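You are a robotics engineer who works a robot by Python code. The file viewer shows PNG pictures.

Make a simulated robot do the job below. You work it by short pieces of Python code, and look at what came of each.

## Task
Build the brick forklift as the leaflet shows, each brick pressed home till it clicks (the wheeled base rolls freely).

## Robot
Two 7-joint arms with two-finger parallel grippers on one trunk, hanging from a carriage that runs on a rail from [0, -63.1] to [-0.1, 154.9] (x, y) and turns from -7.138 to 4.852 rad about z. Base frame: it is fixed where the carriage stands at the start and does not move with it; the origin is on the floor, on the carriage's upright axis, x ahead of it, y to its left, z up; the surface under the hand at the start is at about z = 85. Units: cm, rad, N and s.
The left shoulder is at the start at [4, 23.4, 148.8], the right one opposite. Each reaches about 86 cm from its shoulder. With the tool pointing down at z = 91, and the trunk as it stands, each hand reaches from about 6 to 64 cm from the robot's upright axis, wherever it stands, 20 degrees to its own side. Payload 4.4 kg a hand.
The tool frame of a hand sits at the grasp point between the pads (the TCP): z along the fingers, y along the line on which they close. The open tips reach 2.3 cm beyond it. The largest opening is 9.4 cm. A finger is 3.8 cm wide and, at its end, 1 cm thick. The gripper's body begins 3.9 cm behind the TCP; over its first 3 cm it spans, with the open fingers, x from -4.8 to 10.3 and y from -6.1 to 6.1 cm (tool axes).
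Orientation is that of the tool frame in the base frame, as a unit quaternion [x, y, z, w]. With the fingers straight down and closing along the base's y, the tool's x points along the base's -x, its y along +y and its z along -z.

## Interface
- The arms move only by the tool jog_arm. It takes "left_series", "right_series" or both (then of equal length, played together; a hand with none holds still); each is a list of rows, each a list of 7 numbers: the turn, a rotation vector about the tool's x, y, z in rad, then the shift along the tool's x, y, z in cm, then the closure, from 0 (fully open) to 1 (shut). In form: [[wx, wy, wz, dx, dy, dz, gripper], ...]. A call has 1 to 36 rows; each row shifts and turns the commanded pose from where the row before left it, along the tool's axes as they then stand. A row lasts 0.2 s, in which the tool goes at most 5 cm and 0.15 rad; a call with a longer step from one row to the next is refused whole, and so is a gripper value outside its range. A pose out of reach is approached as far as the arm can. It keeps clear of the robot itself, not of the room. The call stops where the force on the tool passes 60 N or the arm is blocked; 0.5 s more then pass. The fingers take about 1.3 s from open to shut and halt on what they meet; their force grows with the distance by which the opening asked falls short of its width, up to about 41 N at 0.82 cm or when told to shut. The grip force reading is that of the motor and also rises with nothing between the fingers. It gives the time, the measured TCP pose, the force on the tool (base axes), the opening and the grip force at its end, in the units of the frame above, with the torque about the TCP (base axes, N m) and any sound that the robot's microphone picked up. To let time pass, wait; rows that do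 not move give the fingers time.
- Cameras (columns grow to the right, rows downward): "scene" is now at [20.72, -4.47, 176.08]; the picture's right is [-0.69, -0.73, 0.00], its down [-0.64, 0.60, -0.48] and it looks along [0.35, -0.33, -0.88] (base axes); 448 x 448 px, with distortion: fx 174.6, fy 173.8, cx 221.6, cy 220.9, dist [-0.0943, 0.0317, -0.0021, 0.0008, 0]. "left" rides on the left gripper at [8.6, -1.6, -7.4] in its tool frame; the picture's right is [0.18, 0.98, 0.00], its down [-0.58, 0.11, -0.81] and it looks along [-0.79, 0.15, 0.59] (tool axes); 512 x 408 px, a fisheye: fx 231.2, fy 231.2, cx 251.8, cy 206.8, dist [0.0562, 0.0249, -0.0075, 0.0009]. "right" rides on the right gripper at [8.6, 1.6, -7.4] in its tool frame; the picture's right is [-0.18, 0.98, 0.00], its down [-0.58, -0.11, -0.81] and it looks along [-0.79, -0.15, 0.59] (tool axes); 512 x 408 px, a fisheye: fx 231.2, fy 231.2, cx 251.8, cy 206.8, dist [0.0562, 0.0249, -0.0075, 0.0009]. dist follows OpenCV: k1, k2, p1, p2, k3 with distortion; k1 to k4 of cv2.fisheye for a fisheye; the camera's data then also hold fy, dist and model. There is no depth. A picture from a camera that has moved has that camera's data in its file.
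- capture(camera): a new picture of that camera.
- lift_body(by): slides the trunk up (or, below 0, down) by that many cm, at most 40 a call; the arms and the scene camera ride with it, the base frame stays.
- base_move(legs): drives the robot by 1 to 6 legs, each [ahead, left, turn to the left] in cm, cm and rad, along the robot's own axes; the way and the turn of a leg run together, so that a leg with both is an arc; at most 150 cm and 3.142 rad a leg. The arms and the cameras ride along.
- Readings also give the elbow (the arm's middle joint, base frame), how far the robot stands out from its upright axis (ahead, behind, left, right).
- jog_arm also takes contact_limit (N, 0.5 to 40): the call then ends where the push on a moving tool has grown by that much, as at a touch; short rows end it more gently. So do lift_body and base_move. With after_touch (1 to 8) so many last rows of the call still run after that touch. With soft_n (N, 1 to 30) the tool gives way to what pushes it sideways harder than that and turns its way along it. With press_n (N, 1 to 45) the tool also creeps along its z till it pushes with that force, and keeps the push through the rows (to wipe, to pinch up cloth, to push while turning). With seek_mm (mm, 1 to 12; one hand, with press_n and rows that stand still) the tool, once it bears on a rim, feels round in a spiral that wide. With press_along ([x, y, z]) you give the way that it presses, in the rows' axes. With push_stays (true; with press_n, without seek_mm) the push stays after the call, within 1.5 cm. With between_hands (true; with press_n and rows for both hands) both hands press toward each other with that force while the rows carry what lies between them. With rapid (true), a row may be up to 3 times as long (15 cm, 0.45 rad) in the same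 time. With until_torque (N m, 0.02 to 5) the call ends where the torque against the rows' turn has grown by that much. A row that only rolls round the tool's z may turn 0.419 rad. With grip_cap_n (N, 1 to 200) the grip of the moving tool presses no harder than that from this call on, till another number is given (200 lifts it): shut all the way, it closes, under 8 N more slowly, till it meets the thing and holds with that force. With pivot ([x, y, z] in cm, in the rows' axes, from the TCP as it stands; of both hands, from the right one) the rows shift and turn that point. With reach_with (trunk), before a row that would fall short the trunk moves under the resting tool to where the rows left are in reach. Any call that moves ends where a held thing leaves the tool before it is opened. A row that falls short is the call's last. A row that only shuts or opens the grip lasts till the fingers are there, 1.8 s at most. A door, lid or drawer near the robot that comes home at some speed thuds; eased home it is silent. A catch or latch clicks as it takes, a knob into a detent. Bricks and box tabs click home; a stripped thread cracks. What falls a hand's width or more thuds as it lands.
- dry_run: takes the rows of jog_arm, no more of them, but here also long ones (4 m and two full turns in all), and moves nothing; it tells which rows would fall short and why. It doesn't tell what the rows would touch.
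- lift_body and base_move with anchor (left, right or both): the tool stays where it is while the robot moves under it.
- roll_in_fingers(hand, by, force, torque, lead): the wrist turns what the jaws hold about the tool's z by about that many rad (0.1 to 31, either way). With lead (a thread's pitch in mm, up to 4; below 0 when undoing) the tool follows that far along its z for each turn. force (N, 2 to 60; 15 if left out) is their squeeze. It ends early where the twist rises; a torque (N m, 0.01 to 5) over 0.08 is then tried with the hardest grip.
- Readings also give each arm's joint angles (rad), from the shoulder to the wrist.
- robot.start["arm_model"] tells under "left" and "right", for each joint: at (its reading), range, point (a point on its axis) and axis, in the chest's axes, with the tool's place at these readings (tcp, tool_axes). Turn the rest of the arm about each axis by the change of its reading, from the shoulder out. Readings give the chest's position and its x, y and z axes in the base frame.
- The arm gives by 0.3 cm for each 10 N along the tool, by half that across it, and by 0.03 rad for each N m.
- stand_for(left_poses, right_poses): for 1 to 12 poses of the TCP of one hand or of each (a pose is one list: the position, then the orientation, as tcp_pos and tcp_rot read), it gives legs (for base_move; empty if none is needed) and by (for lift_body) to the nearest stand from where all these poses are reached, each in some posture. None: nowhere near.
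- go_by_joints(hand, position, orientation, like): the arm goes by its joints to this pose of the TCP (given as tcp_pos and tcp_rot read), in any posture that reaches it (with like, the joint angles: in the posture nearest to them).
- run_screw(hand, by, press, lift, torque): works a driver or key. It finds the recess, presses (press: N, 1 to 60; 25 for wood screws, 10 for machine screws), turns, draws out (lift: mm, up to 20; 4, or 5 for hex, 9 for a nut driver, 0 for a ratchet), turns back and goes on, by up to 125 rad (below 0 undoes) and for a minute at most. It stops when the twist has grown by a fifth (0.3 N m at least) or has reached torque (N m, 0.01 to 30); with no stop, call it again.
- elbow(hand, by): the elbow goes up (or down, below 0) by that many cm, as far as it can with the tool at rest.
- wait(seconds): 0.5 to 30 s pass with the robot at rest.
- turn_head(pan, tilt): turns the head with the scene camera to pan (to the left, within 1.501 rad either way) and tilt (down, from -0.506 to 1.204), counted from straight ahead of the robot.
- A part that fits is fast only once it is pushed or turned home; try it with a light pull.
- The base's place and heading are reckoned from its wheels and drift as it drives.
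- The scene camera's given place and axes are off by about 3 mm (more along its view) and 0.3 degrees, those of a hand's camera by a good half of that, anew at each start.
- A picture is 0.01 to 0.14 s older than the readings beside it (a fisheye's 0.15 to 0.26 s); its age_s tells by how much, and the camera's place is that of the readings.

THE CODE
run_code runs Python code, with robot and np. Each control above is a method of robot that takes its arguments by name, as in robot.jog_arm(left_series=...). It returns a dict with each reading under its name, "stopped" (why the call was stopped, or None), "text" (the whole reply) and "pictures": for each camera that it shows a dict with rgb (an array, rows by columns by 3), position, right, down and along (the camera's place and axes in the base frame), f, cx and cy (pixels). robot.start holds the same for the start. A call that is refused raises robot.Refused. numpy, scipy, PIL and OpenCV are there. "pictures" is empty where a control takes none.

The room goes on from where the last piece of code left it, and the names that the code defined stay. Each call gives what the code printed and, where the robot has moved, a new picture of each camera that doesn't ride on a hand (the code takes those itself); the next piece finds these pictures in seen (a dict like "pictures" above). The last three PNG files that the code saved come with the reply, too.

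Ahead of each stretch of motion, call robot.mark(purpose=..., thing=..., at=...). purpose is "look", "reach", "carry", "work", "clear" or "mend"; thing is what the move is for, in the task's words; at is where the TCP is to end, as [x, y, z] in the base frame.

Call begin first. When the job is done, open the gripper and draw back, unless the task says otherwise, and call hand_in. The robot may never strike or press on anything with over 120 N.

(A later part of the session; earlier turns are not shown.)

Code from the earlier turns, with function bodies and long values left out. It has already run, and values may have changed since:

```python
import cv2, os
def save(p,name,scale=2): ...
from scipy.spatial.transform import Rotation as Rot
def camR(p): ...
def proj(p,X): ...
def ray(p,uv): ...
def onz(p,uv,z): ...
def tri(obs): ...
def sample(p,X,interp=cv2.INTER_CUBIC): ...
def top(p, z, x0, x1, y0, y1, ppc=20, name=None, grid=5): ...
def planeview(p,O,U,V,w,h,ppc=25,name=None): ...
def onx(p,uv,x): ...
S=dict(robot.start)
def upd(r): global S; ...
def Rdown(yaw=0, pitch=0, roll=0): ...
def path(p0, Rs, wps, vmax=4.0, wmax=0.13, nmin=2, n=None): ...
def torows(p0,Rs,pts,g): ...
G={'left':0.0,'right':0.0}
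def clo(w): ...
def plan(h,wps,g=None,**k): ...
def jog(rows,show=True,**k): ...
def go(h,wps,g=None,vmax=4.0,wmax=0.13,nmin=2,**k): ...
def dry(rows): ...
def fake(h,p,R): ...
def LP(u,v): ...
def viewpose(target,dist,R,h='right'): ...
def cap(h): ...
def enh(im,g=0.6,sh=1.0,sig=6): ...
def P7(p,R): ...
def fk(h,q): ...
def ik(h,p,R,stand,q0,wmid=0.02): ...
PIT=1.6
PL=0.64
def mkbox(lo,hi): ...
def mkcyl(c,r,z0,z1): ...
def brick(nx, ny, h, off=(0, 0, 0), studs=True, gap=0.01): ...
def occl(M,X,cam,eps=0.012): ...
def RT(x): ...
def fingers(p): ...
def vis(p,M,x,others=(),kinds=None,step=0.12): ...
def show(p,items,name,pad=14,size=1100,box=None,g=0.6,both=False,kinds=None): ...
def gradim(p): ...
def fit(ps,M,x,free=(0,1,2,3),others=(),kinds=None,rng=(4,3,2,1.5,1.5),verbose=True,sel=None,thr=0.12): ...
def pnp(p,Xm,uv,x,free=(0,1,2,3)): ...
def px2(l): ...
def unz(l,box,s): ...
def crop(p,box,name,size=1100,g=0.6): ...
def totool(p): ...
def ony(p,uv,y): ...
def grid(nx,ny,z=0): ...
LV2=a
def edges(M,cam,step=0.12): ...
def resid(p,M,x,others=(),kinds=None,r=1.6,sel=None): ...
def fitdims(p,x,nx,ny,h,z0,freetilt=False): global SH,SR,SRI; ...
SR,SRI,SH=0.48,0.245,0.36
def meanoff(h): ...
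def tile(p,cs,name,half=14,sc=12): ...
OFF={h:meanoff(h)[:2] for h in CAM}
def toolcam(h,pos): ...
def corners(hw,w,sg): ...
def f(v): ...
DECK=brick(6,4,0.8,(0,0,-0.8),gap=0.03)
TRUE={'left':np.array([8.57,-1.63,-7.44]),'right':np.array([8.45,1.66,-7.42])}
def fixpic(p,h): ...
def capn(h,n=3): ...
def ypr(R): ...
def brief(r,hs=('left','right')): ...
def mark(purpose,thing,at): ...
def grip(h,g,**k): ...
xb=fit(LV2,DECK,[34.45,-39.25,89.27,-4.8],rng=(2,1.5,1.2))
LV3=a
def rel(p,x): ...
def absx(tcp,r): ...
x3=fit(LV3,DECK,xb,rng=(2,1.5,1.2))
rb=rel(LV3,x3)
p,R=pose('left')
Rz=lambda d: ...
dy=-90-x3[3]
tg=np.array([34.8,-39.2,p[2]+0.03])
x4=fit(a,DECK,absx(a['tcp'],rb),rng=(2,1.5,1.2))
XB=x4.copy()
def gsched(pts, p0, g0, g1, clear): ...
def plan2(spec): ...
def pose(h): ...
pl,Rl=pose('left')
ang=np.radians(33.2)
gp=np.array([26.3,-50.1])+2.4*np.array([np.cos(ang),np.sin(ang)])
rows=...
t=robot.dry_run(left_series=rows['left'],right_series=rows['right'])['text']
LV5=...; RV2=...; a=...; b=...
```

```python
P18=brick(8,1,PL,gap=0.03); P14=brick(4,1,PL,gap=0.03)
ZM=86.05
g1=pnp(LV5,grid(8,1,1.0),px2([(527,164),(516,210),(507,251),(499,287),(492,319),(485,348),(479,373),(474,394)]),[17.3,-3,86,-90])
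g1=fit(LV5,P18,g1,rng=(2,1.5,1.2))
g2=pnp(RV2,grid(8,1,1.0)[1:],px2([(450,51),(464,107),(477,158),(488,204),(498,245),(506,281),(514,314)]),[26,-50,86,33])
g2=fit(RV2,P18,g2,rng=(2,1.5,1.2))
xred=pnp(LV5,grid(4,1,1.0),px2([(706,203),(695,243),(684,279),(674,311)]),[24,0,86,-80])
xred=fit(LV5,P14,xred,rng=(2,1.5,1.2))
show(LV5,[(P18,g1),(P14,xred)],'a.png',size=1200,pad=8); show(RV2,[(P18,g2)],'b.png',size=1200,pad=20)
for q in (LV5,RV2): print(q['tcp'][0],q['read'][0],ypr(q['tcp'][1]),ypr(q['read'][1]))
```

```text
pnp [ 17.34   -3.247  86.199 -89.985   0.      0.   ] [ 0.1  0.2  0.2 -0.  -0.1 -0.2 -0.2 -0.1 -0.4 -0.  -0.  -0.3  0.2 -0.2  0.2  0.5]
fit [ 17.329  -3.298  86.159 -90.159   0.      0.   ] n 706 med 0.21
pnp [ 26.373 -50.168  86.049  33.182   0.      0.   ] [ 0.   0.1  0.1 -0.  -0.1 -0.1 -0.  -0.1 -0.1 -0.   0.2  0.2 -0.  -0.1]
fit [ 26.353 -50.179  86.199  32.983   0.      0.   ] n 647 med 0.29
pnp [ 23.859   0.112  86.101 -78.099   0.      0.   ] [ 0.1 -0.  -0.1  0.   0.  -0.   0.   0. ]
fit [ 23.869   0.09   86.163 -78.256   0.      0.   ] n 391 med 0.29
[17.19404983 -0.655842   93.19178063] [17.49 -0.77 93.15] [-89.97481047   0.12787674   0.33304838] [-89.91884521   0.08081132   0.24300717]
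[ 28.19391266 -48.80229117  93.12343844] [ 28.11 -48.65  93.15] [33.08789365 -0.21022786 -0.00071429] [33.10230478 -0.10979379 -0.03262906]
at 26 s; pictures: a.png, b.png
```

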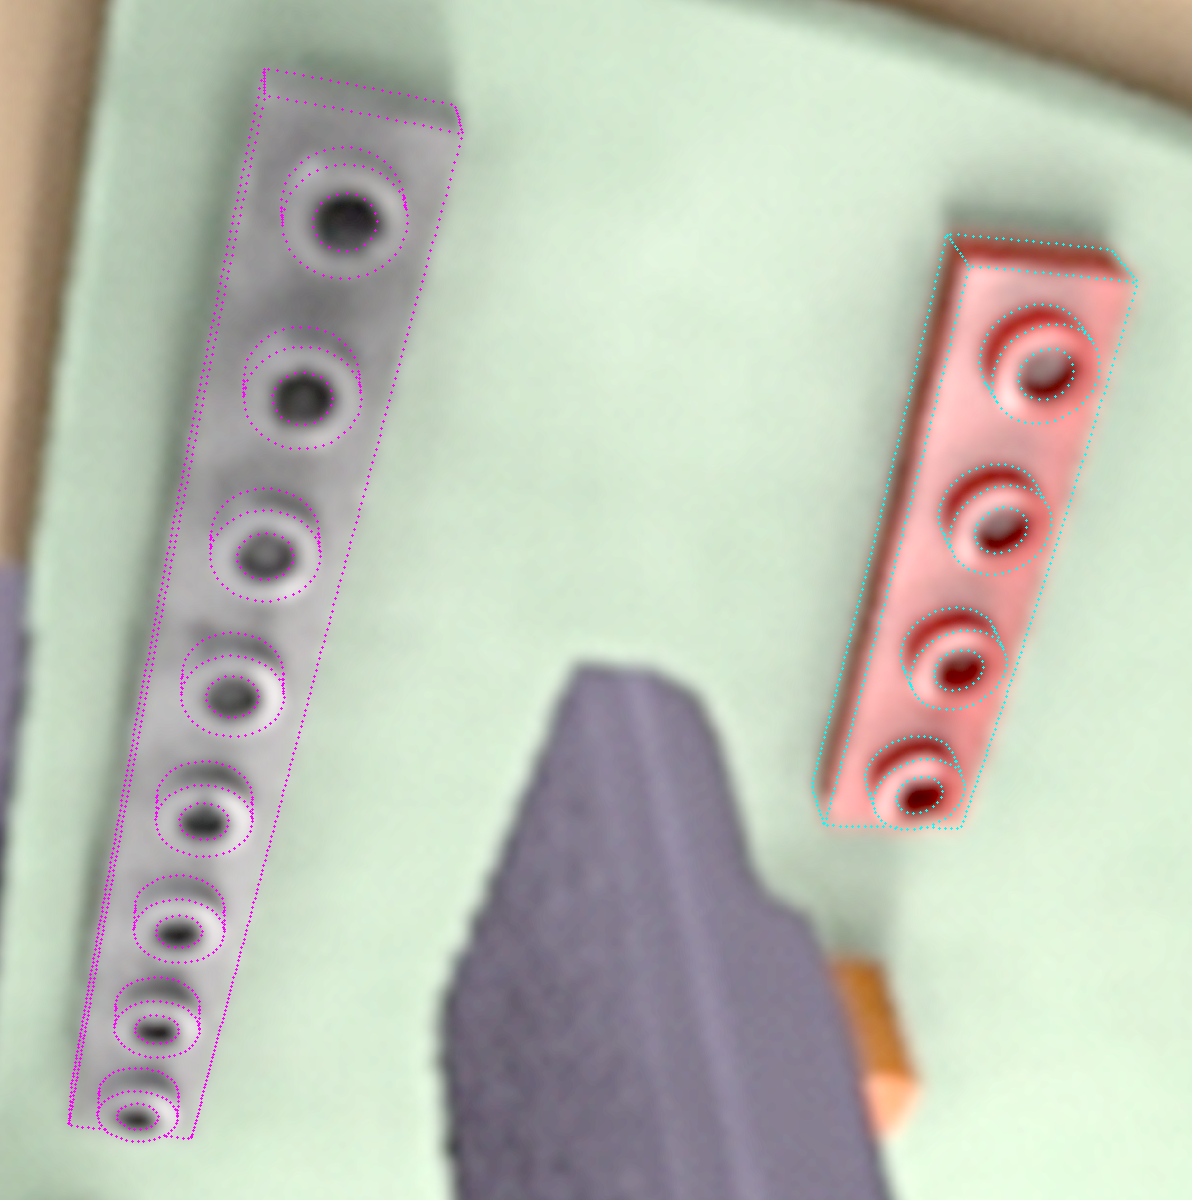

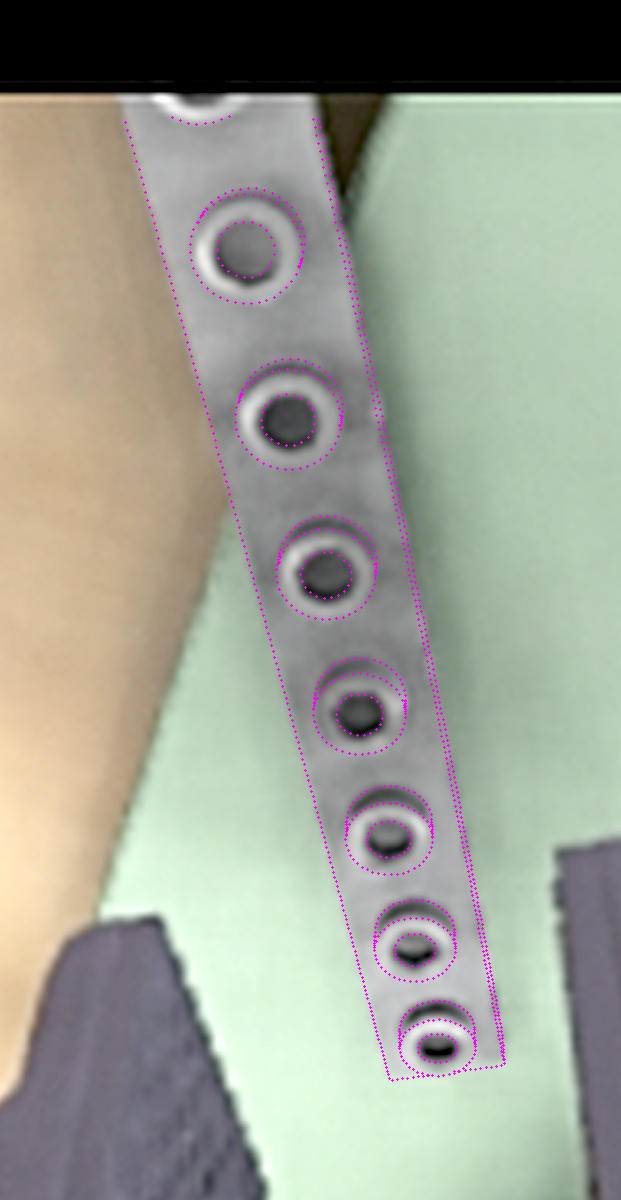

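```python
def along(x,d,e=0):
    a=np.radians(x[3]); return np.array(x[:2])+d*np.array([np.cos(a),np.sin(a)])+e*np.array([-np.sin(a),np.cos(a)])
def zrows(h,dzs,g=None): return [[0,0,0,0,0,float(d),G[h] if g is None else g] for d in dzs]
gpR=along(g2,2.4); gpL=along(g1,-2.4)
mark('reach','grey 1x8 plate',np.r_[gpR,88.85])
rows=plan('right',[(np.r_[gpR,88.9],Rdown(33.05))],vmax=1.5)+zrows('right',[0.08]*12)
r=jog({'right':rows},contact_limit=2.5)
b=capn('right'); RV3=b; save(b,'b.png')
g2b=fit(b,P18,g2,rng=(3,2,1.5,1.2)); print(rel(b,g2b)[0],b['tcp'][0],b['read'][0])
show(b,[(P18,g2b)],'a.png',size=1200,pad=30);
```

```text
t 29.7 stopped stopped in row 10 (right hand): the force on the tool changed by as much as was asked; the commanded pose now lies on the row's line, as far along as the tool got
right [ 28.46 -48.9   88.51] ypr [33.07  0.24  0.06] F [-0.4, 0.3, 1.0] T [0.0, -0.03, 0.02] open 3.21 grip 0.1
  >> stopped in row 10 (right hand) the force on the tool changed by as much as was asked; the commanded pose now lies on the row's line, as far along as the tool got
fit [ 26.379 -50.175  86.173  33.007   0.      0.   ] n 625 med 0.31
[2.39538301 0.11870351 2.41043421] [ 28.46126572 -48.96396322  88.57285157] [ 28.47 -48.81  88.42]
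at 30 s; pictures: scene, b.png, a.png
```

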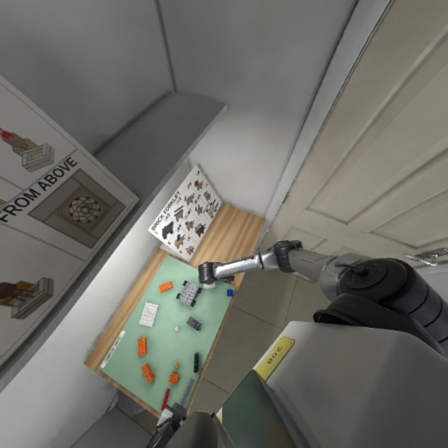

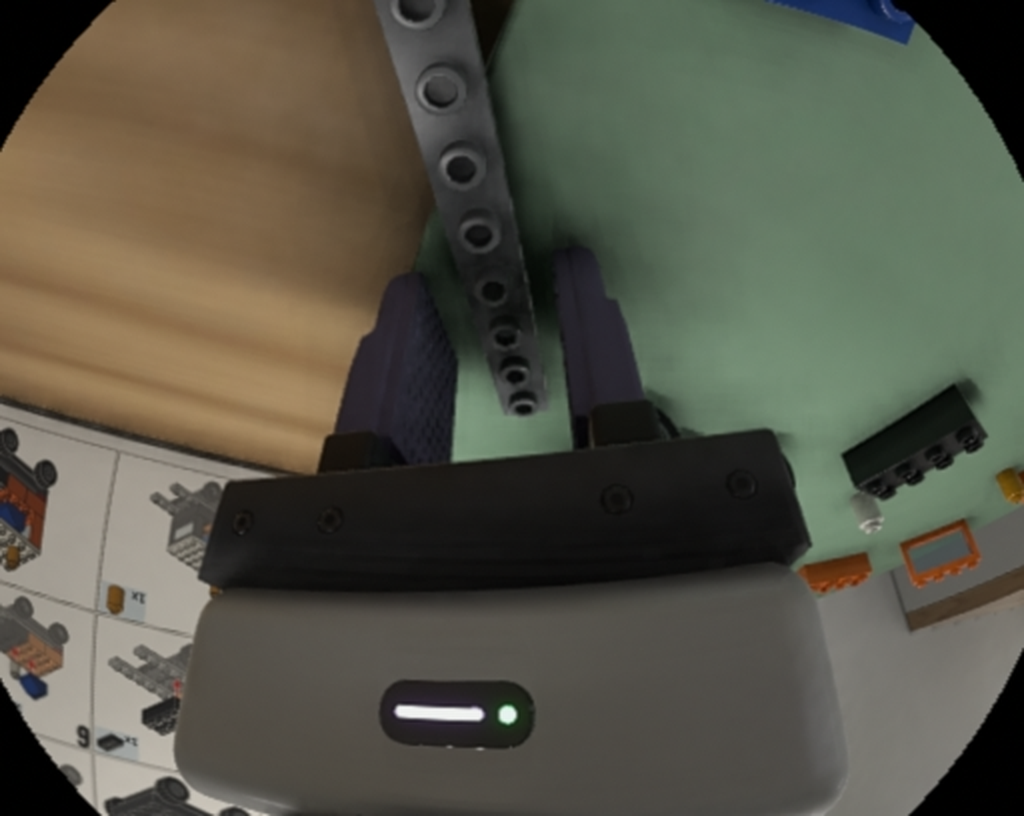

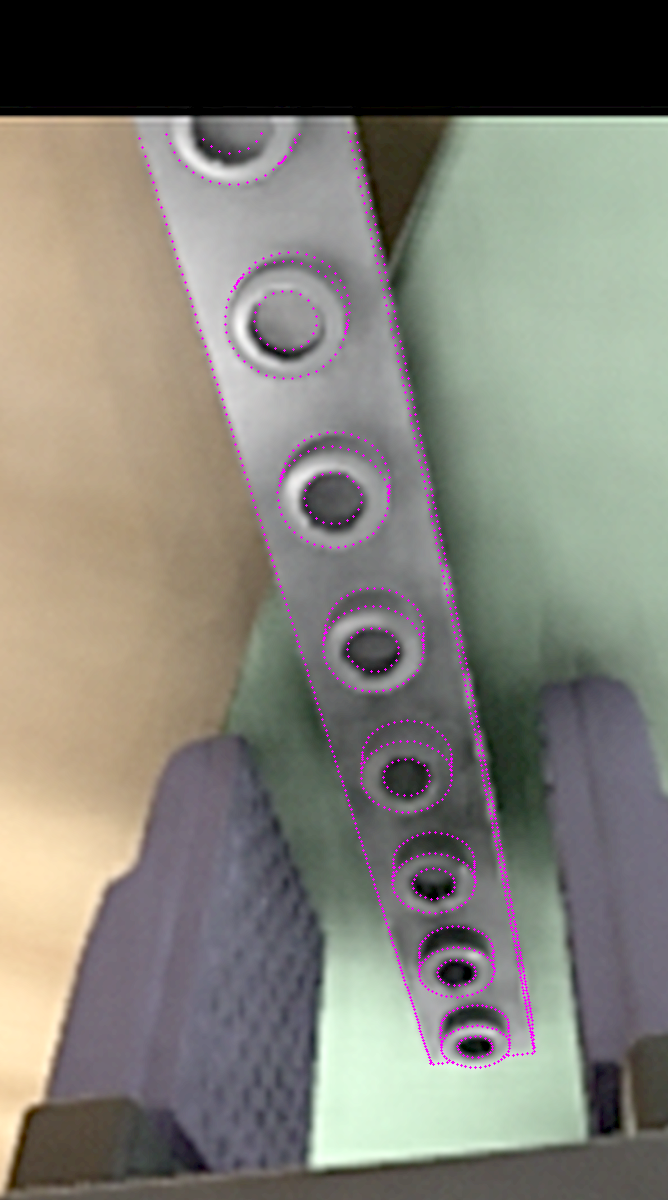

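```python
def pose(h):
    return fixpic(dict(robot.capture(camera=h)['pictures'][h]),h)['tcp']
TIP={'right':2.40,'left':2.3}
r=jog({'right':[[0,0,0,0,0.12,-0.39,clo(2.6)]]})
b=capn('right'); g2c=fit(b,P18,g2b,rng=(2,1.5,1.2)); print(rel(b,g2c)[0],b['tcp'][0],b['read'][0])
```

```text
t 30.6 stopped None
right [ 28.48 -49.02  88.92] ypr [33.15  0.36  0.14] F [0.4, 0.5, 0.3] T [-0.02, -0.01, -0.03] open 2.61 grip 0.0
fit [ 26.408 -50.237  86.149  32.162   0.      0.   ] n 486 med 0.32
[2.38236218 0.10536418 2.79139554] [ 28.47844561 -49.01924924  88.92499043] [ 28.37 -48.84  88.9 ]
at 31 s; pictures: scene
```

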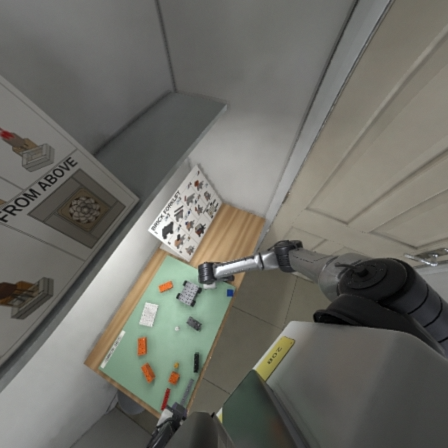

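```python
g2d=fit(b,P18,g2b,rng=(3,3,2,1.5,1.2,1.2)); print(rel(b,g2d)[0])
show(b,[(P18,g2d)],'a.png',size=1200,pad=30,both=True);
```

```text
fit [ 26.502 -50.261  86.089  32.775   0.      0.   ] n 600 med 0.35
[2.31578501 0.03401462 2.85090807]
at 31 s; pictures: a.png
```

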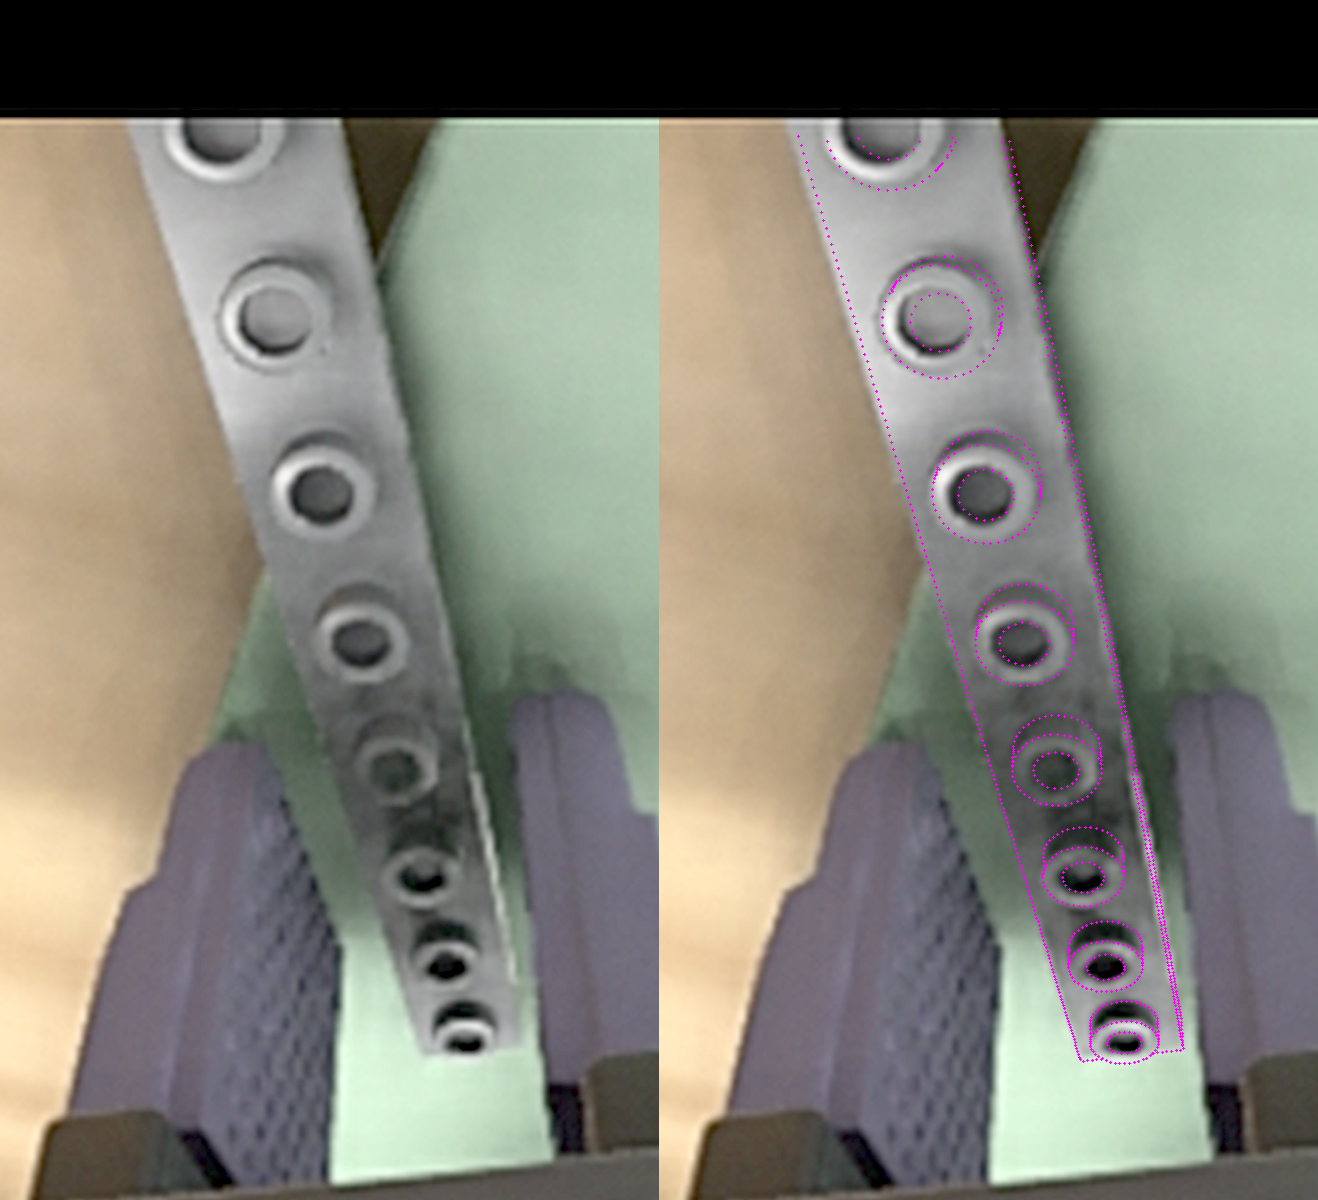

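```python
from scipy.optimize import minimize
SRI=0.275
def gradup(p):
    if 'gup' not in p:
        g=gradim(p); p['gup']=np.concatenate([cv2.resize(g[...,i:i+3],None,fx=4,fy=4,interpolation=cv2.INTER_CUBIC) for i in (0,3)],2)
    return p['gup']
def prep(p,M,x,others=(),kinds=None,sel=None):
    X,T,K=vis(p,M,x,others,kinds)
    if sel is not None: k=sel(X,K); X,T,K=X[k],T[k],K[k]
    t,R=RT(x); uv=proj(p,R.apply(X)+t); tt=proj(p,R.apply(X+.01*T)+t)-uv; L=np.linalg.norm(tt,axis=1); tt/=L[:,None]
    return X,np.c_[-tt[:,1],tt[:,0]],L/L.mean()
def score_uv(p,uv,n,w,sat=0.5):
    g=gradup(p); u=((uv[...,0]+.5)*4-.5).astype(np.float32); v=((uv[...,1]+.5)*4-.5).astype(np.float32)
    u=u.reshape(-1,uv.shape[-2]); v=v.reshape(u.shape)
    gx=cv2.remap(np.ascontiguousarray(g[...,:3]) if 'gx' not in p else p['gx'],u,v,cv2.INTER_LINEAR); gy=cv2.remap(np.ascontiguousarray(g[...,3:]) if 'gy' not in p else p['gy'],u,v,cv2.INTER_LINEAR)
    if 'gx' not in p: p['gx']=np.ascontiguousarray(g[...,:3]); p['gy']=np.ascontiguousarray(g[...,3:])
    mn=np.linalg.norm(gx*n[:,0:1]+gy*n[:,1:2],axis=-1); mt=np.linalg.norm(-gx*n[:,1:2]+gy*n[:,0:1],axis=-1)
    return ((np.log1p(mn/sat)-0.5*np.log1p(mt/sat))*w).sum(-1)/w.sum()
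def gfit(p,M,x,free=(0,1,2,3),span=(.45,.45,.3,2.5,2,2),others=(),kinds=None,sel=None,N=5000,verbose=True,seed=0):
    x=np.array(list(x)+[0]*(6-len(x)),float); free=list(free); sp=np.array(span,float)[free]; rs=np.random.RandomState(seed)
    for rnd,(Nn,f0) in enumerate(((N,1),(600,.15))):
        X,n,w=prep(p,M,x,others,kinds,sel)
        if len(X)>700: k=rs.choice(len(X),700,replace=False); Xs,ns,ws=X[k],n[k],w[k]
        else: Xs,ns,ws=X,n,w
        def uvof(v,X):
            y=x.copy(); y[free]+=v*sp; t,R=RT(y); return proj(p,R.apply(X)+t)
        u0=uvof(np.zeros(len(free)),Xs); J=np.stack([(uvof(e*.1,Xs)-uvof(-e*.1,Xs))/.2 for e in np.eye(len(free))],0)
        Vv=rs.uniform(-1,1,(Nn,len(free)))*f0; Vv[0]=0
        sc=score_uv(p,u0+np.tensordot(Vv,J,1),ns,ws); best=[]
        for i in np.argsort(-sc)[:6]:
            m=Vv[i].copy(); sg=0.12*f0**.5; C=np.eye(len(free))*sg**2
            for it in range(7):
                W=rs.multivariate_normal(m,C,90); s2=score_uv(p,u0+np.tensordot(W,J,1),ns,ws); e=W[np.argsort(-s2)[:18]]; C=.7*(e-m).T@(e-m)/18+.3*C*.5+1e-8*np.eye(len(free)); m=e.mean(0)
            best.append((float(score_uv(p,u0+np.tensordot(m[None],J,1),ns,ws)[0]),m))
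        s_,m=max(best,key=lambda a:a[0]); x[free]+=m*sp
    y=fit(p,M,x,free,others,kinds,rng=(1.3,1.3,1.3),verbose=False,sel=sel)
    if verbose: print('gfit',np.round(x,3),'score %.3f'%s_,'| icp',np.round((y-x)[free],3))
    return (x+y)/2
import time; t0=time.time()
for q in (RV2,RV3,b):
    x=gfit(q,P18,g2); print(rel(q,x)[0],time.time()-t0)
g2d=x
show(b,[(P18,g2d)],'a.png',size=1200,pad=30,both=True);
```

```text
gfit [ 26.402 -50.163  86.114  32.834   0.      0.   ] score 0.901 | icp [-0.015 -0.003  0.031  0.115]
[ 2.27714006 -0.15926142  6.98601157] 4.63428258895874
gfit [ 26.435 -50.149  86.113  33.015   0.      0.   ] score 0.955 | icp [ 0.003 -0.006 -0.004 -0.006]
[2.33439059 0.10687991 2.47260416] 9.51398491859436
gfit [ 26.508 -50.287  86.09   33.177   0.      0.   ] score 0.965 | icp [-0.001 -0.004  0.004 -0.054]
[2.32637236 0.00716294 2.84778867] 14.230400085449219
at 31 s; pictures: a.png
```

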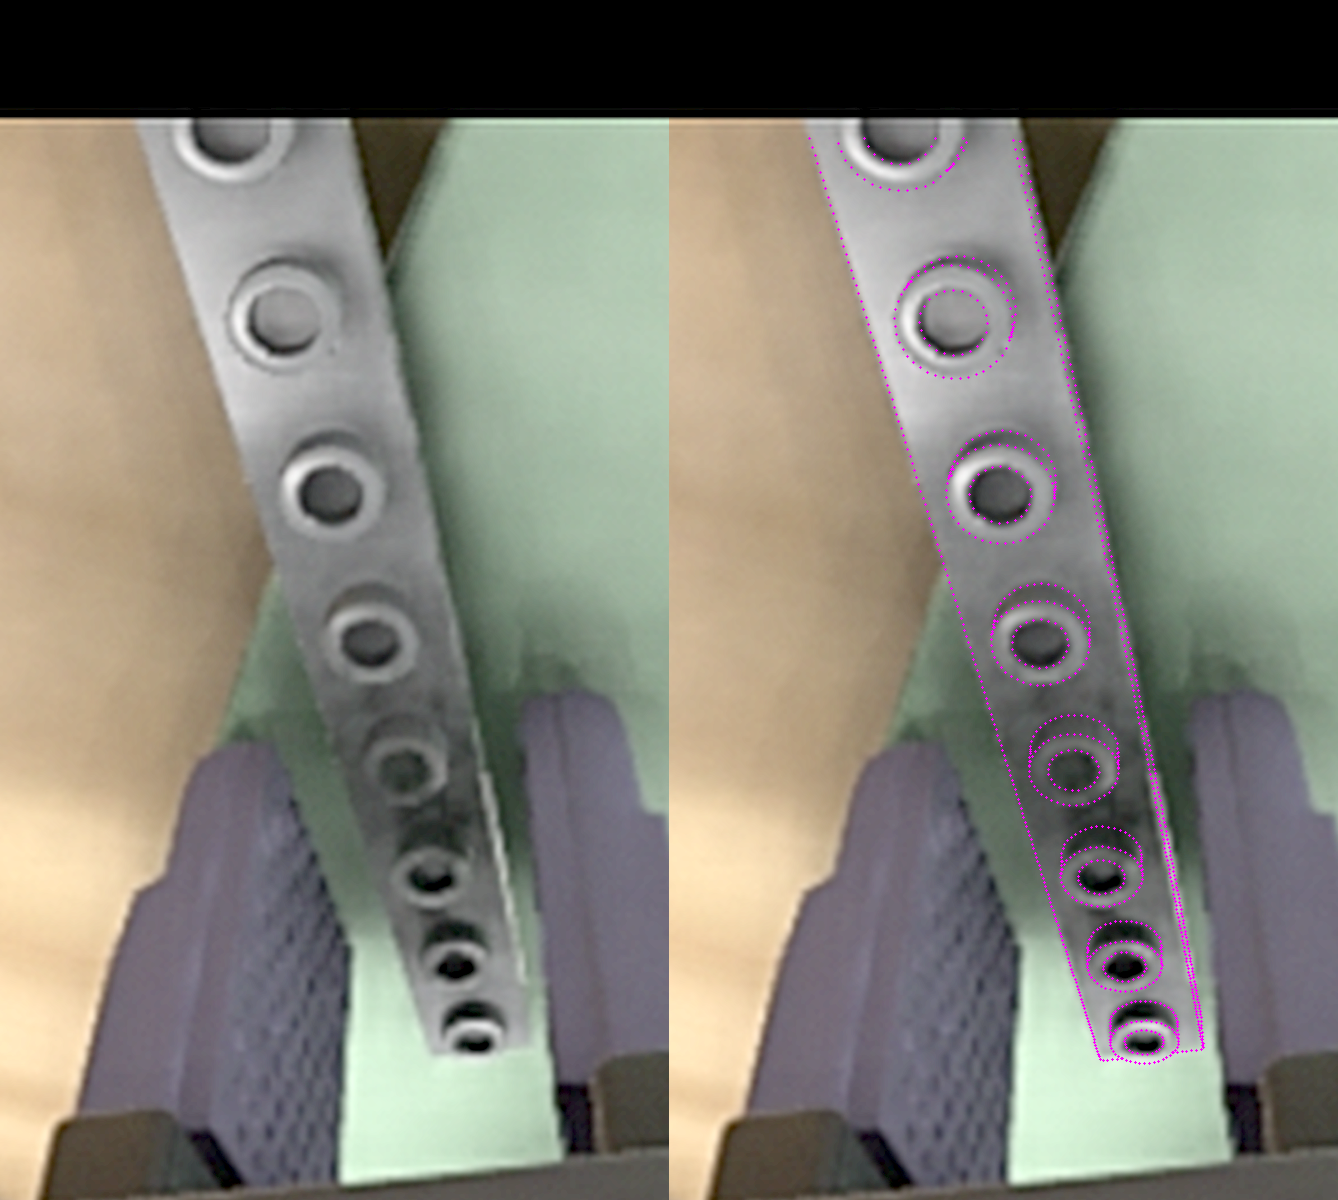

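```python
TIP['right']=2.47
def meas(h):
    t,R=fixpic(dict(robot.capture(camera=h)['pictures'][h]),h)['tcp']
    t2=np.array(S[h+'_tcp_pos']); R2=Rot.from_quat(S[h+'_tcp_rot'])
    return (t+t2)/2, R*Rot.from_rotvec(0.5*(R.inv()*R2).as_rotvec())
KF={h:list(meas(h))+[1.0] for h in ('left','right')}
def pose(h): return KF[h][0].copy(),KF[h][1]
def kfupd(h,rows,clean):
    t,R,Pv=KF[h]; d=0
    for w in rows:
        t=t+R.apply(w[3:6]); R=R*Rot.from_rotvec(w[:3]); d+=np.linalg.norm(w[3:6])+15*np.linalg.norm(w[:3])
    mt,mR=meas(h)
    Pv=Pv+min(0.1+(d/8)**2,4) if clean and np.linalg.norm(mt-t)<0.4 else 1e4
    K=Pv/(Pv+1); KF[h]=[t+K*(mt-t),R*Rot.from_rotvec(K*(R.inv()*mR).as_rotvec()),(1-K)*Pv]
def jog(rows,show=True,**k):
    r=upd(robot.jog_arm(**{h+'_series':v for h,v in rows.items()},**k))
    clean=r['stopped'] is None and not any(x in k for x in ('press_n','soft_n','seek_mm','pivot'))
    for h,v in rows.items():
        G[h]=v[-1][6]; kfupd(h,v,clean and abs(S[h+'_wrist_force'][2])<3)
    if show: brief(r,list(rows))
    return r
_capn=capn
def capn(h,n=3):
    p=_capn(h,n)
    if h!='scene':
        t,R=pose(h); p['tcp']=(t,R); p['position']=t+R.apply(TRUE[h]); p['right'],p['down'],p['along']=R.apply(OFF[h][1])
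    return p
r=grip('right',1.0,grip_cap_n=20)
b=capn('right'); RV4=b; x=gfit(b,P18,g2d,free=range(6),span=(.3,.3,.2,1.5,2,4)); HR=rel(b,x); print(HR[0],(HR[1]).as_euler('ZYX',degrees=True))
g1=gfit(LV5,P18,g1); gpL=along(g1,-2.4)
mark('reach','grey 1x8 plate',np.r_[gpL,88.85])
rows=plan('left',[(np.r_[gpL,88.9],Rdown(g1[3]))],vmax=1.5)+zrows('left',[0.08]*12)
r=jog({'left':rows},contact_limit=2.5)
a=capn('left'); LV6=a
g1b=gfit(a,P18,g1); print(rel(a,g1b)[0])
show(b,[(P18,x)],'b.png',size=900,pad=30,both=True);show(a,[(P18,g1b)],'a.png',size=900,pad=30,both=True);
```

```text
t 31.9 stopped None
right [ 28.43 -48.93  88.91] ypr [33.12  0.29  0.1 ] F [-0.1, -0.1, 0.3] T [0.0, 0.01, 0.0] open 1.5 grip 20.5
  >> left_mean force [-0.33, 0.08, 0.21]
  >> right_mean force [0.16, 0.06, -0.01]
gfit [ 26.437 -50.24   86.138  33.383   0.293   1.31 ] score 0.992 | icp [ 0.031  0.008 -0.043  0.013 -0.737  0.613]
[ 2.35435398 -0.02244601  2.80994913] [ 179.73279481    0.36471    -178.48828328]
gfit [ 17.324  -3.278  86.2   -90.082   0.      0.   ] score 0.686 | icp [ 0.005 -0.025 -0.058 -0.049]
t 35.4 stopped stopped in row 10 (left hand): the force on the tool changed by as much as was asked; the commanded pose now lies on the row's line, as far along as the tool got
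left [17.26 -0.94 88.54] ypr [-89.93   0.11   0.28] F [0.5, 0.0, 0.8] T [-0.01, 0.01, 0.01] open 3.2 grip 0.0
  >> stopped in row 10 (left hand) the force on the tool changed by as much as was asked; the commanded pose now lies on the row's line, as far along as the tool got
gfit [ 17.362  -3.291  86.196 -90.139   0.      0.   ] score 0.717 | icp [ 0.007 -0.032 -0.035 -0.18 ]
[-2.37486286  0.09157043  2.35765374]
at 35 s; pictures: scene, b.png, a.png
```

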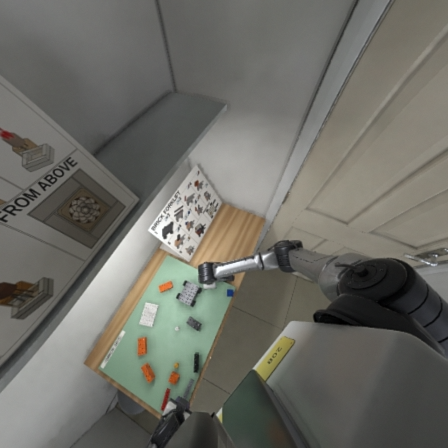

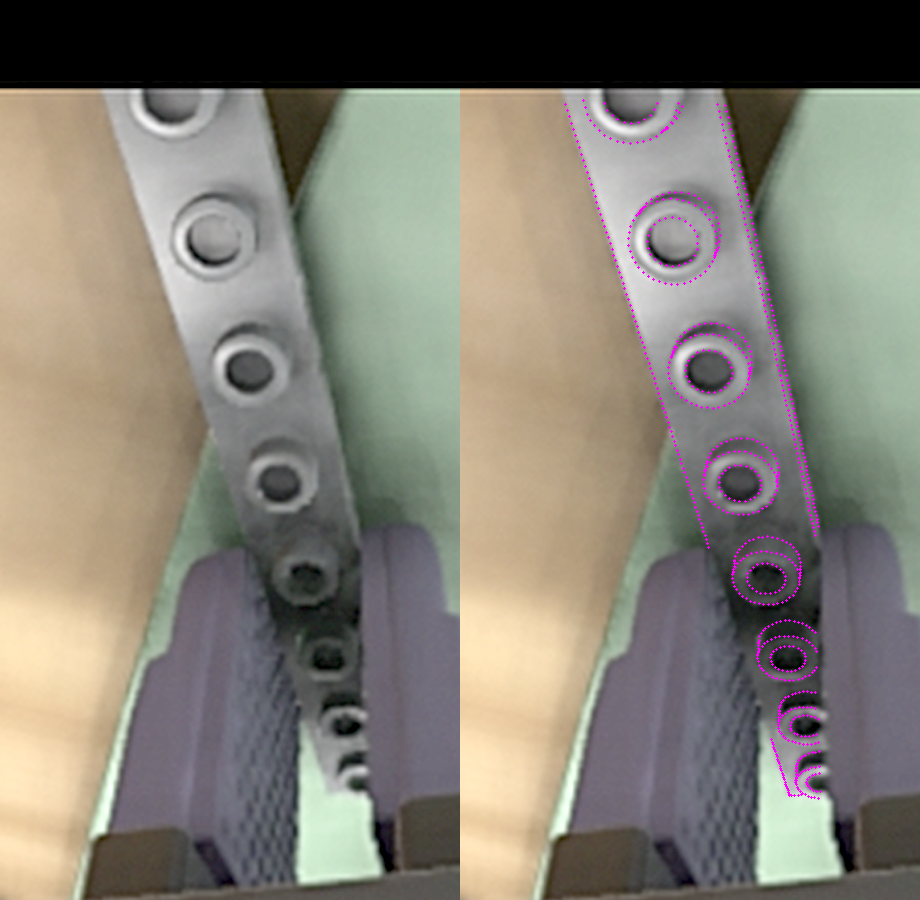

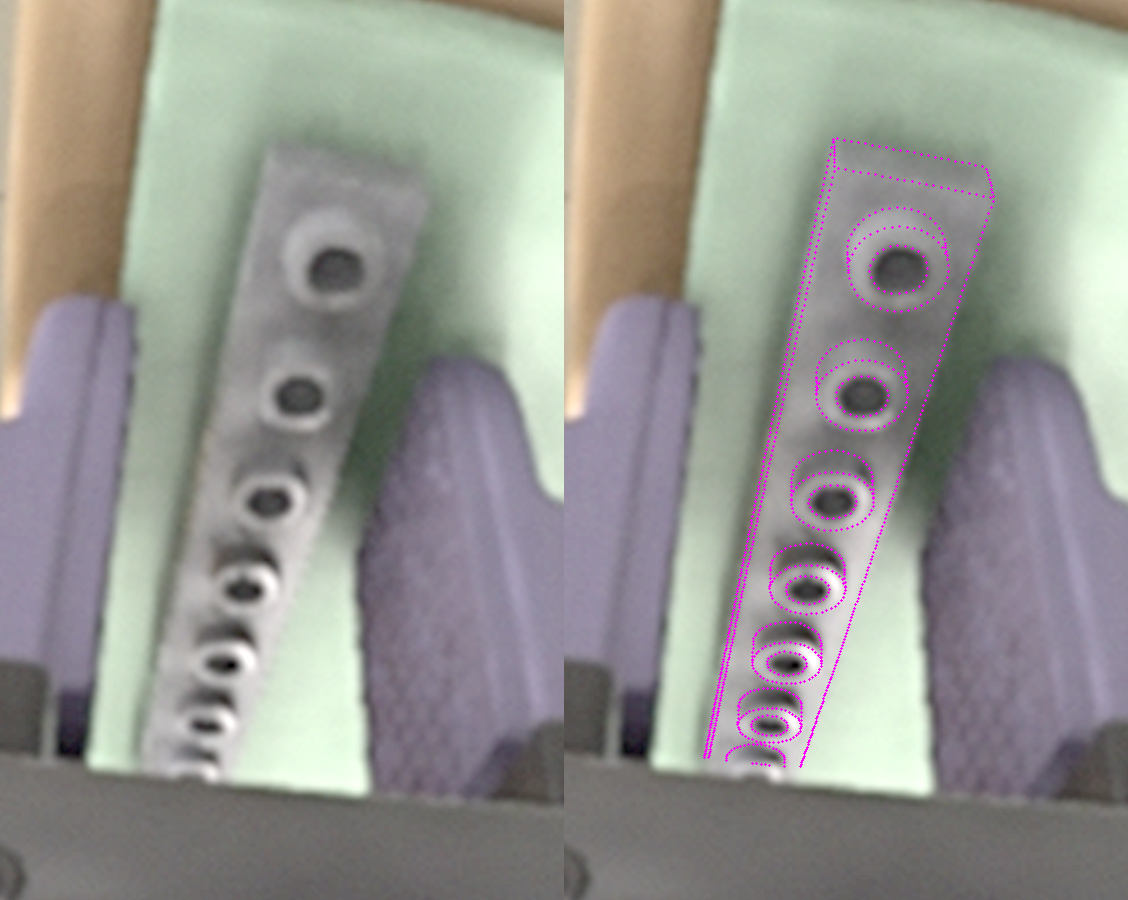

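```python
TIP['left']=2.36
r=jog({'left':[[0,0,0,0,0.09,-0.39,G['left']],[0,0,0,0,0,0,1.0]]},grip_cap_n=20)
a=capn('left'); LV7=a; x=gfit(a,P18,g1b,span=(.3,.3,.2,1.5)); HL=rel(a,x); print(HL[0])
x=gfit(RV4,P18,g2d,span=(.3,.3,.2,1.5)); HR=rel(RV4,x); print(HR[0])
WHEELS=[dict(mkbox([sx*3.3-1.2,min(sy*3.45,sy*4.7),-3.0],[sx*3.3+1.2,max(sy*3.45,sy*4.7),-0.6]),hide=True) for sx in (-1,1) for sy in (-1,1)]
MODEL=DECK+WHEELS
def slot(i,j,z,yaw=0): return np.array([(i-2.5)*PIT,(j-1.5)*PIT,z]),Rz(yaw)
def target(xb,sl,H,up=0):
    t,R=RT(xb); pt=t+R.apply(sl[0])+[0,0,up]; pR=R*sl[1]
    Rt=pR*H[1].inv(); return pt-Rt.apply(H[0]),Rt
XB=np.array([34.58,-39.05,89.33,-90,0,0])
SL=slot(4.5,0,0,180)
pt,Rt=target(XB,SL,HR,0.9); print(pt,ypr(Rt))
p,R=pose('right')
mark('carry','grey 1x8 plate',pt)
r=go('right',[(p+[0,0,3.0],R),(np.r_[p[:2]*.7+pt[:2]*.3,pt[2]+1.2],Rdown(52)),(pt+[0,0,1.0],Rt),(pt,Rt)],vmax=3)
b=capn('right'); RV5=b; save(b,'b.png')
xh=gfit(b,P18,absx(b['tcp'],HR),span=(.2,.2,.15,1)); print(rel(b,xh)[0])
xm=gfit(b,MODEL,XB,others=[(P18,xh)])
show(b,[(MODEL,xm),(P18,xh)],'a.png',size=1300,pad=10);
```

```text
t 36.7 stopped None
left [17.28 -0.92 88.93] ypr [-89.95  -0.06   0.04] F [-0.1, -0.4, 0.1] T [-0.02, 0.01, -0.01] open 1.52 grip 13.3
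gfit [ 17.265  -3.25   86.139 -89.718   0.      0.   ] score 0.601 | icp [ 0.005 -0.01  -0.019 -0.358]
[-2.32760658 -0.01481954  2.79841521]
gfit [ 26.455 -50.25   86.135  33.407   0.      0.   ] score 0.985 | icp [ 0.007 -0.001 -0.01  -0.2  ]
[ 2.35736315 -0.0373318   2.79685175]
[ 32.15533418 -39.87842311  93.01495045] [89.81629747  0.28992332  0.10370482]
t 39.6 stopped None
right [ 32.14 -39.94  92.96] ypr [89.72  0.32  0.05] F [-0.6, -0.6, -0.5] T [0.0, -0.03, 0.01] open 1.5 grip 20.0
gfit [ 32.174 -42.307  90.155  89.733   0.025  -0.057] score 1.142 | icp [-0.001 -0.012  0.015 -0.045]
[ 2.35456204 -0.04747853  2.81319757]
gfit [ 34.956 -39.363  89.103 -89.889   0.      0.   ] score 1.096 | icp [-0.017 -0.004  0.025  0.029]
at 40 s; pictures: scene, b.png, a.png
```

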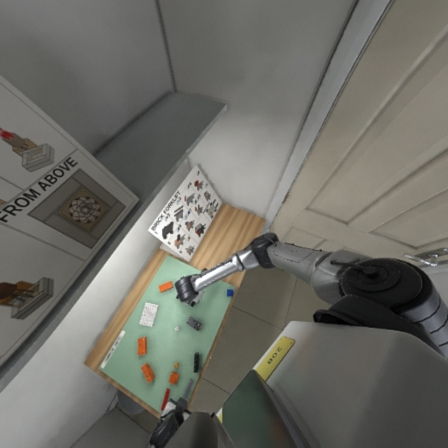

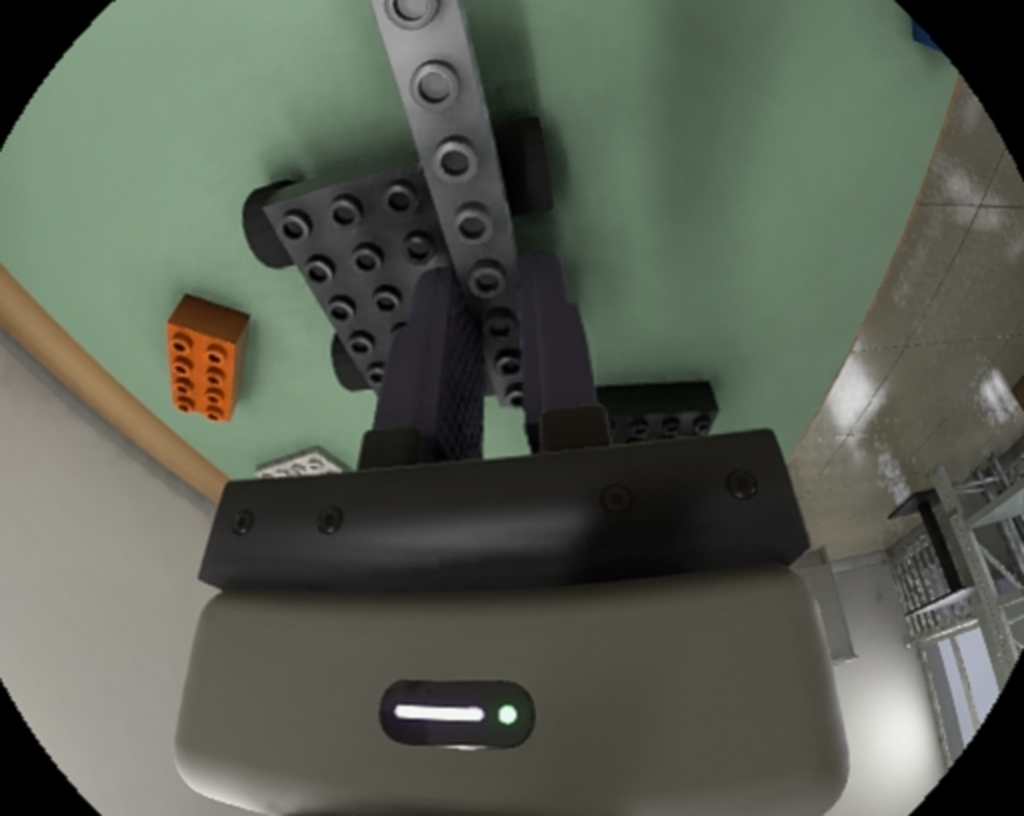

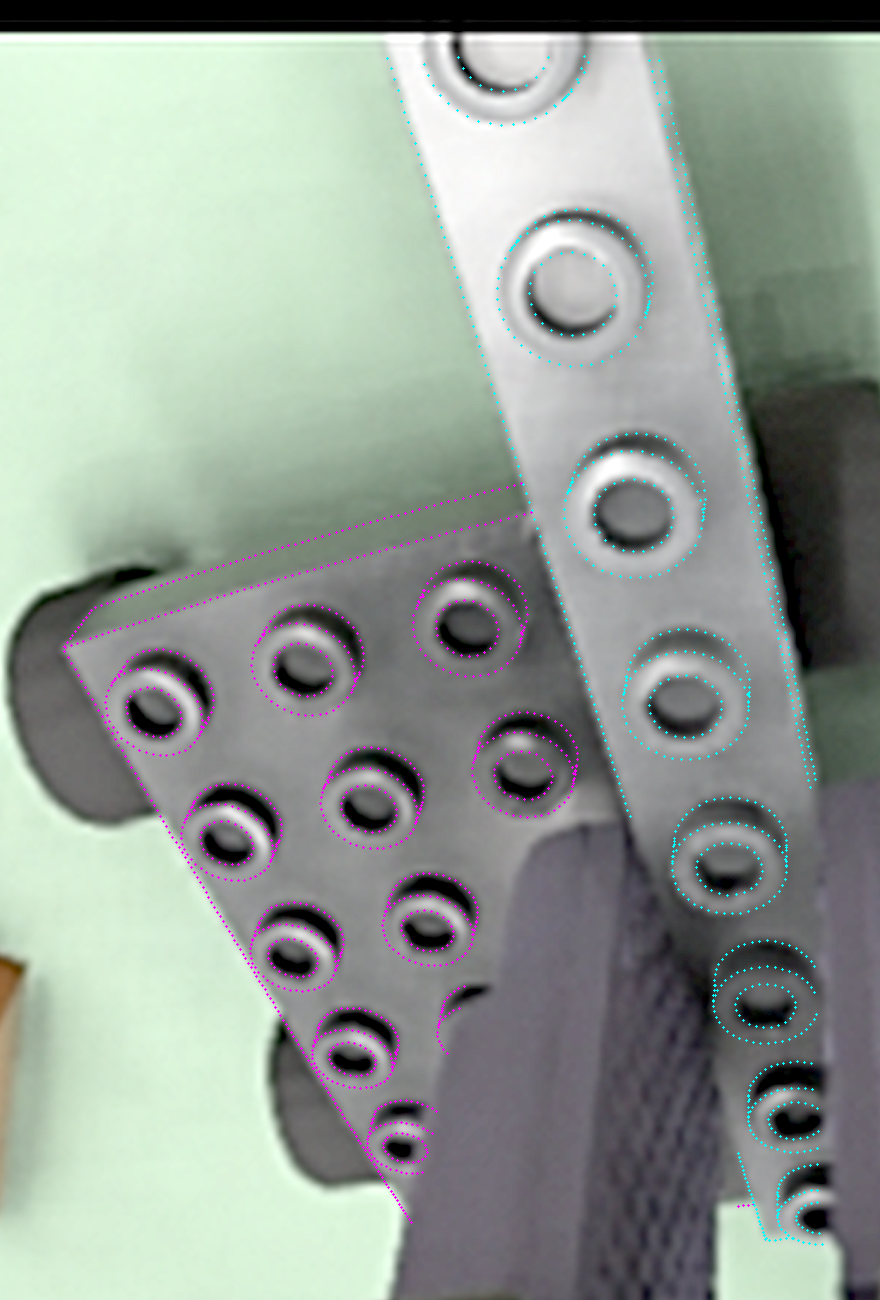

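```python
def dimfit(items,d0):
    # d = SR, SRI, SH, CH(chamfer drop), gap, SRb(base ring)
    Ds=[]
    for p,M,x,oth,nx,ny,ztop in items:
        X,T,K=vis(p,M,x,oth); t,R=RT(x); uv=proj(p,R.apply(X)+t); tt=proj(p,R.apply(X+.01*T)+t)-uv; L=np.linalg.norm(tt,axis=1); tt/=L[:,None]
        k=~np.isin(K,['sv','v']); X,K,tt,L=X[k],K[k],tt[k],L[k]
        c=(np.floor(X[:,:2]/1.6+[nx/2,ny/2])-[(nx-1)/2,(ny-1)/2])*1.6; rad=X[:,:2]-c; rad/=np.linalg.norm(rad,axis=1,keepdims=True)
        Ds.append((p,X,K,rad,np.c_[-tt[:,1],tt[:,0]],L/L.mean(),np.array(x),nx,ny,ztop))
    def sc(v):
        d=v[:5]; tot=0
        for n_,(p,X,K,rad,n,w,x,nx,ny,ztop) in enumerate(Ds):
            Y=X.copy(); k=np.isin(K,['st','sb']); Y[k,:2]+=rad[k]*(d[0]-SR); k=K=='si'; Y[k,:2]+=rad[k]*(d[1]-SRI); Y[k,2]=ztop+d[2]
            k=K=='st'; Y[k,2]=ztop+d[2]-d[3]
            k=np.isin(K,['top','bot']); Y[k,0]*=(nx*.8-d[4])/(nx*.8-.03); Y[k,1]*=(ny*.8-d[4])/(ny*.8-.03)
            y=x.copy(); y[:4]+=v[5+4*n_:9+4*n_]*[1,1,1,10]; t,R=RT(y); tot+=score_uv(p,proj(p,R.apply(Y)+t),n,w)[0]
        return -tot/len(Ds)
    v0=np.r_[d0,np.zeros(4*len(Ds))]
    so=minimize(sc,v0,method='L-BFGS-B',options=dict(eps=0.008,maxiter=60),jac=lambda v:np.array([(sc(v+e*.008)-sc(v-e*.008))/.016 for e in np.eye(len(v))]))
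    print(np.round(so.x[:5],3),-so.fun,-sc(v0)); print(np.round(so.x[5:].reshape(-1,4),3))
x2=gfit(LV2,MODEL,xb); 
for ch in (0.0,0.08):
    dimfit([(RV5,MODEL,xm,[(P18,xh)],6,4,0),(RV5,P18,xh,[],8,1,PL),(RV3,P18,gfit(RV3,P18,g2,verbose=False),[],8,1,PL)],[.48,.275,.36,ch,.03])
    dimfit([(LV2,MODEL,x2,[],6,4,0),(LV6,P18,g1b,[],8,1,PL),(LV5,P18,g1,[],8,1,PL)],[.48,.275,.36,ch,.03])
crop(RV5,(135,20,255,140),'a.png',1320);
```

```text
gfit [ 34.484 -39.276  89.278  -4.84    0.      0.   ] score 0.888 | icp [ 0.006 -0.     0.004  0.08 ]
[0.452 0.288 0.459 0.045 0.003] 1.1569139069215673 1.0882039405618038
[[ 0.004  0.008 -0.073 -0.012]
 [-0.002  0.008 -0.091  0.006]
 [-0.011 -0.001 -0.062  0.006]]
[0.471 0.243 0.447 0.03  0.007] 0.8208361770267363 0.7886199248031477
[[ 0.008  0.004 -0.073  0.001]
 [ 0.007 -0.006 -0.072  0.004]
 [ 0.002  0.016 -0.027 -0.002]]
[0.454 0.288 0.452 0.035 0.003] 1.156507478834611 1.050459966964924
[[ 0.001  0.004 -0.065 -0.004]
 [-0.002  0.007 -0.09   0.005]
 [-0.013 -0.003 -0.056  0.004]]
[0.472 0.243 0.446 0.026 0.007] 0.8207914369314097 0.7739620807392183
[[ 0.009  0.004 -0.074  0.001]
 [ 0.006  0.002 -0.062  0.004]
 [ 0.004  0.012 -0.03  -0.001]]
at 40 s; pictures: a.png
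```

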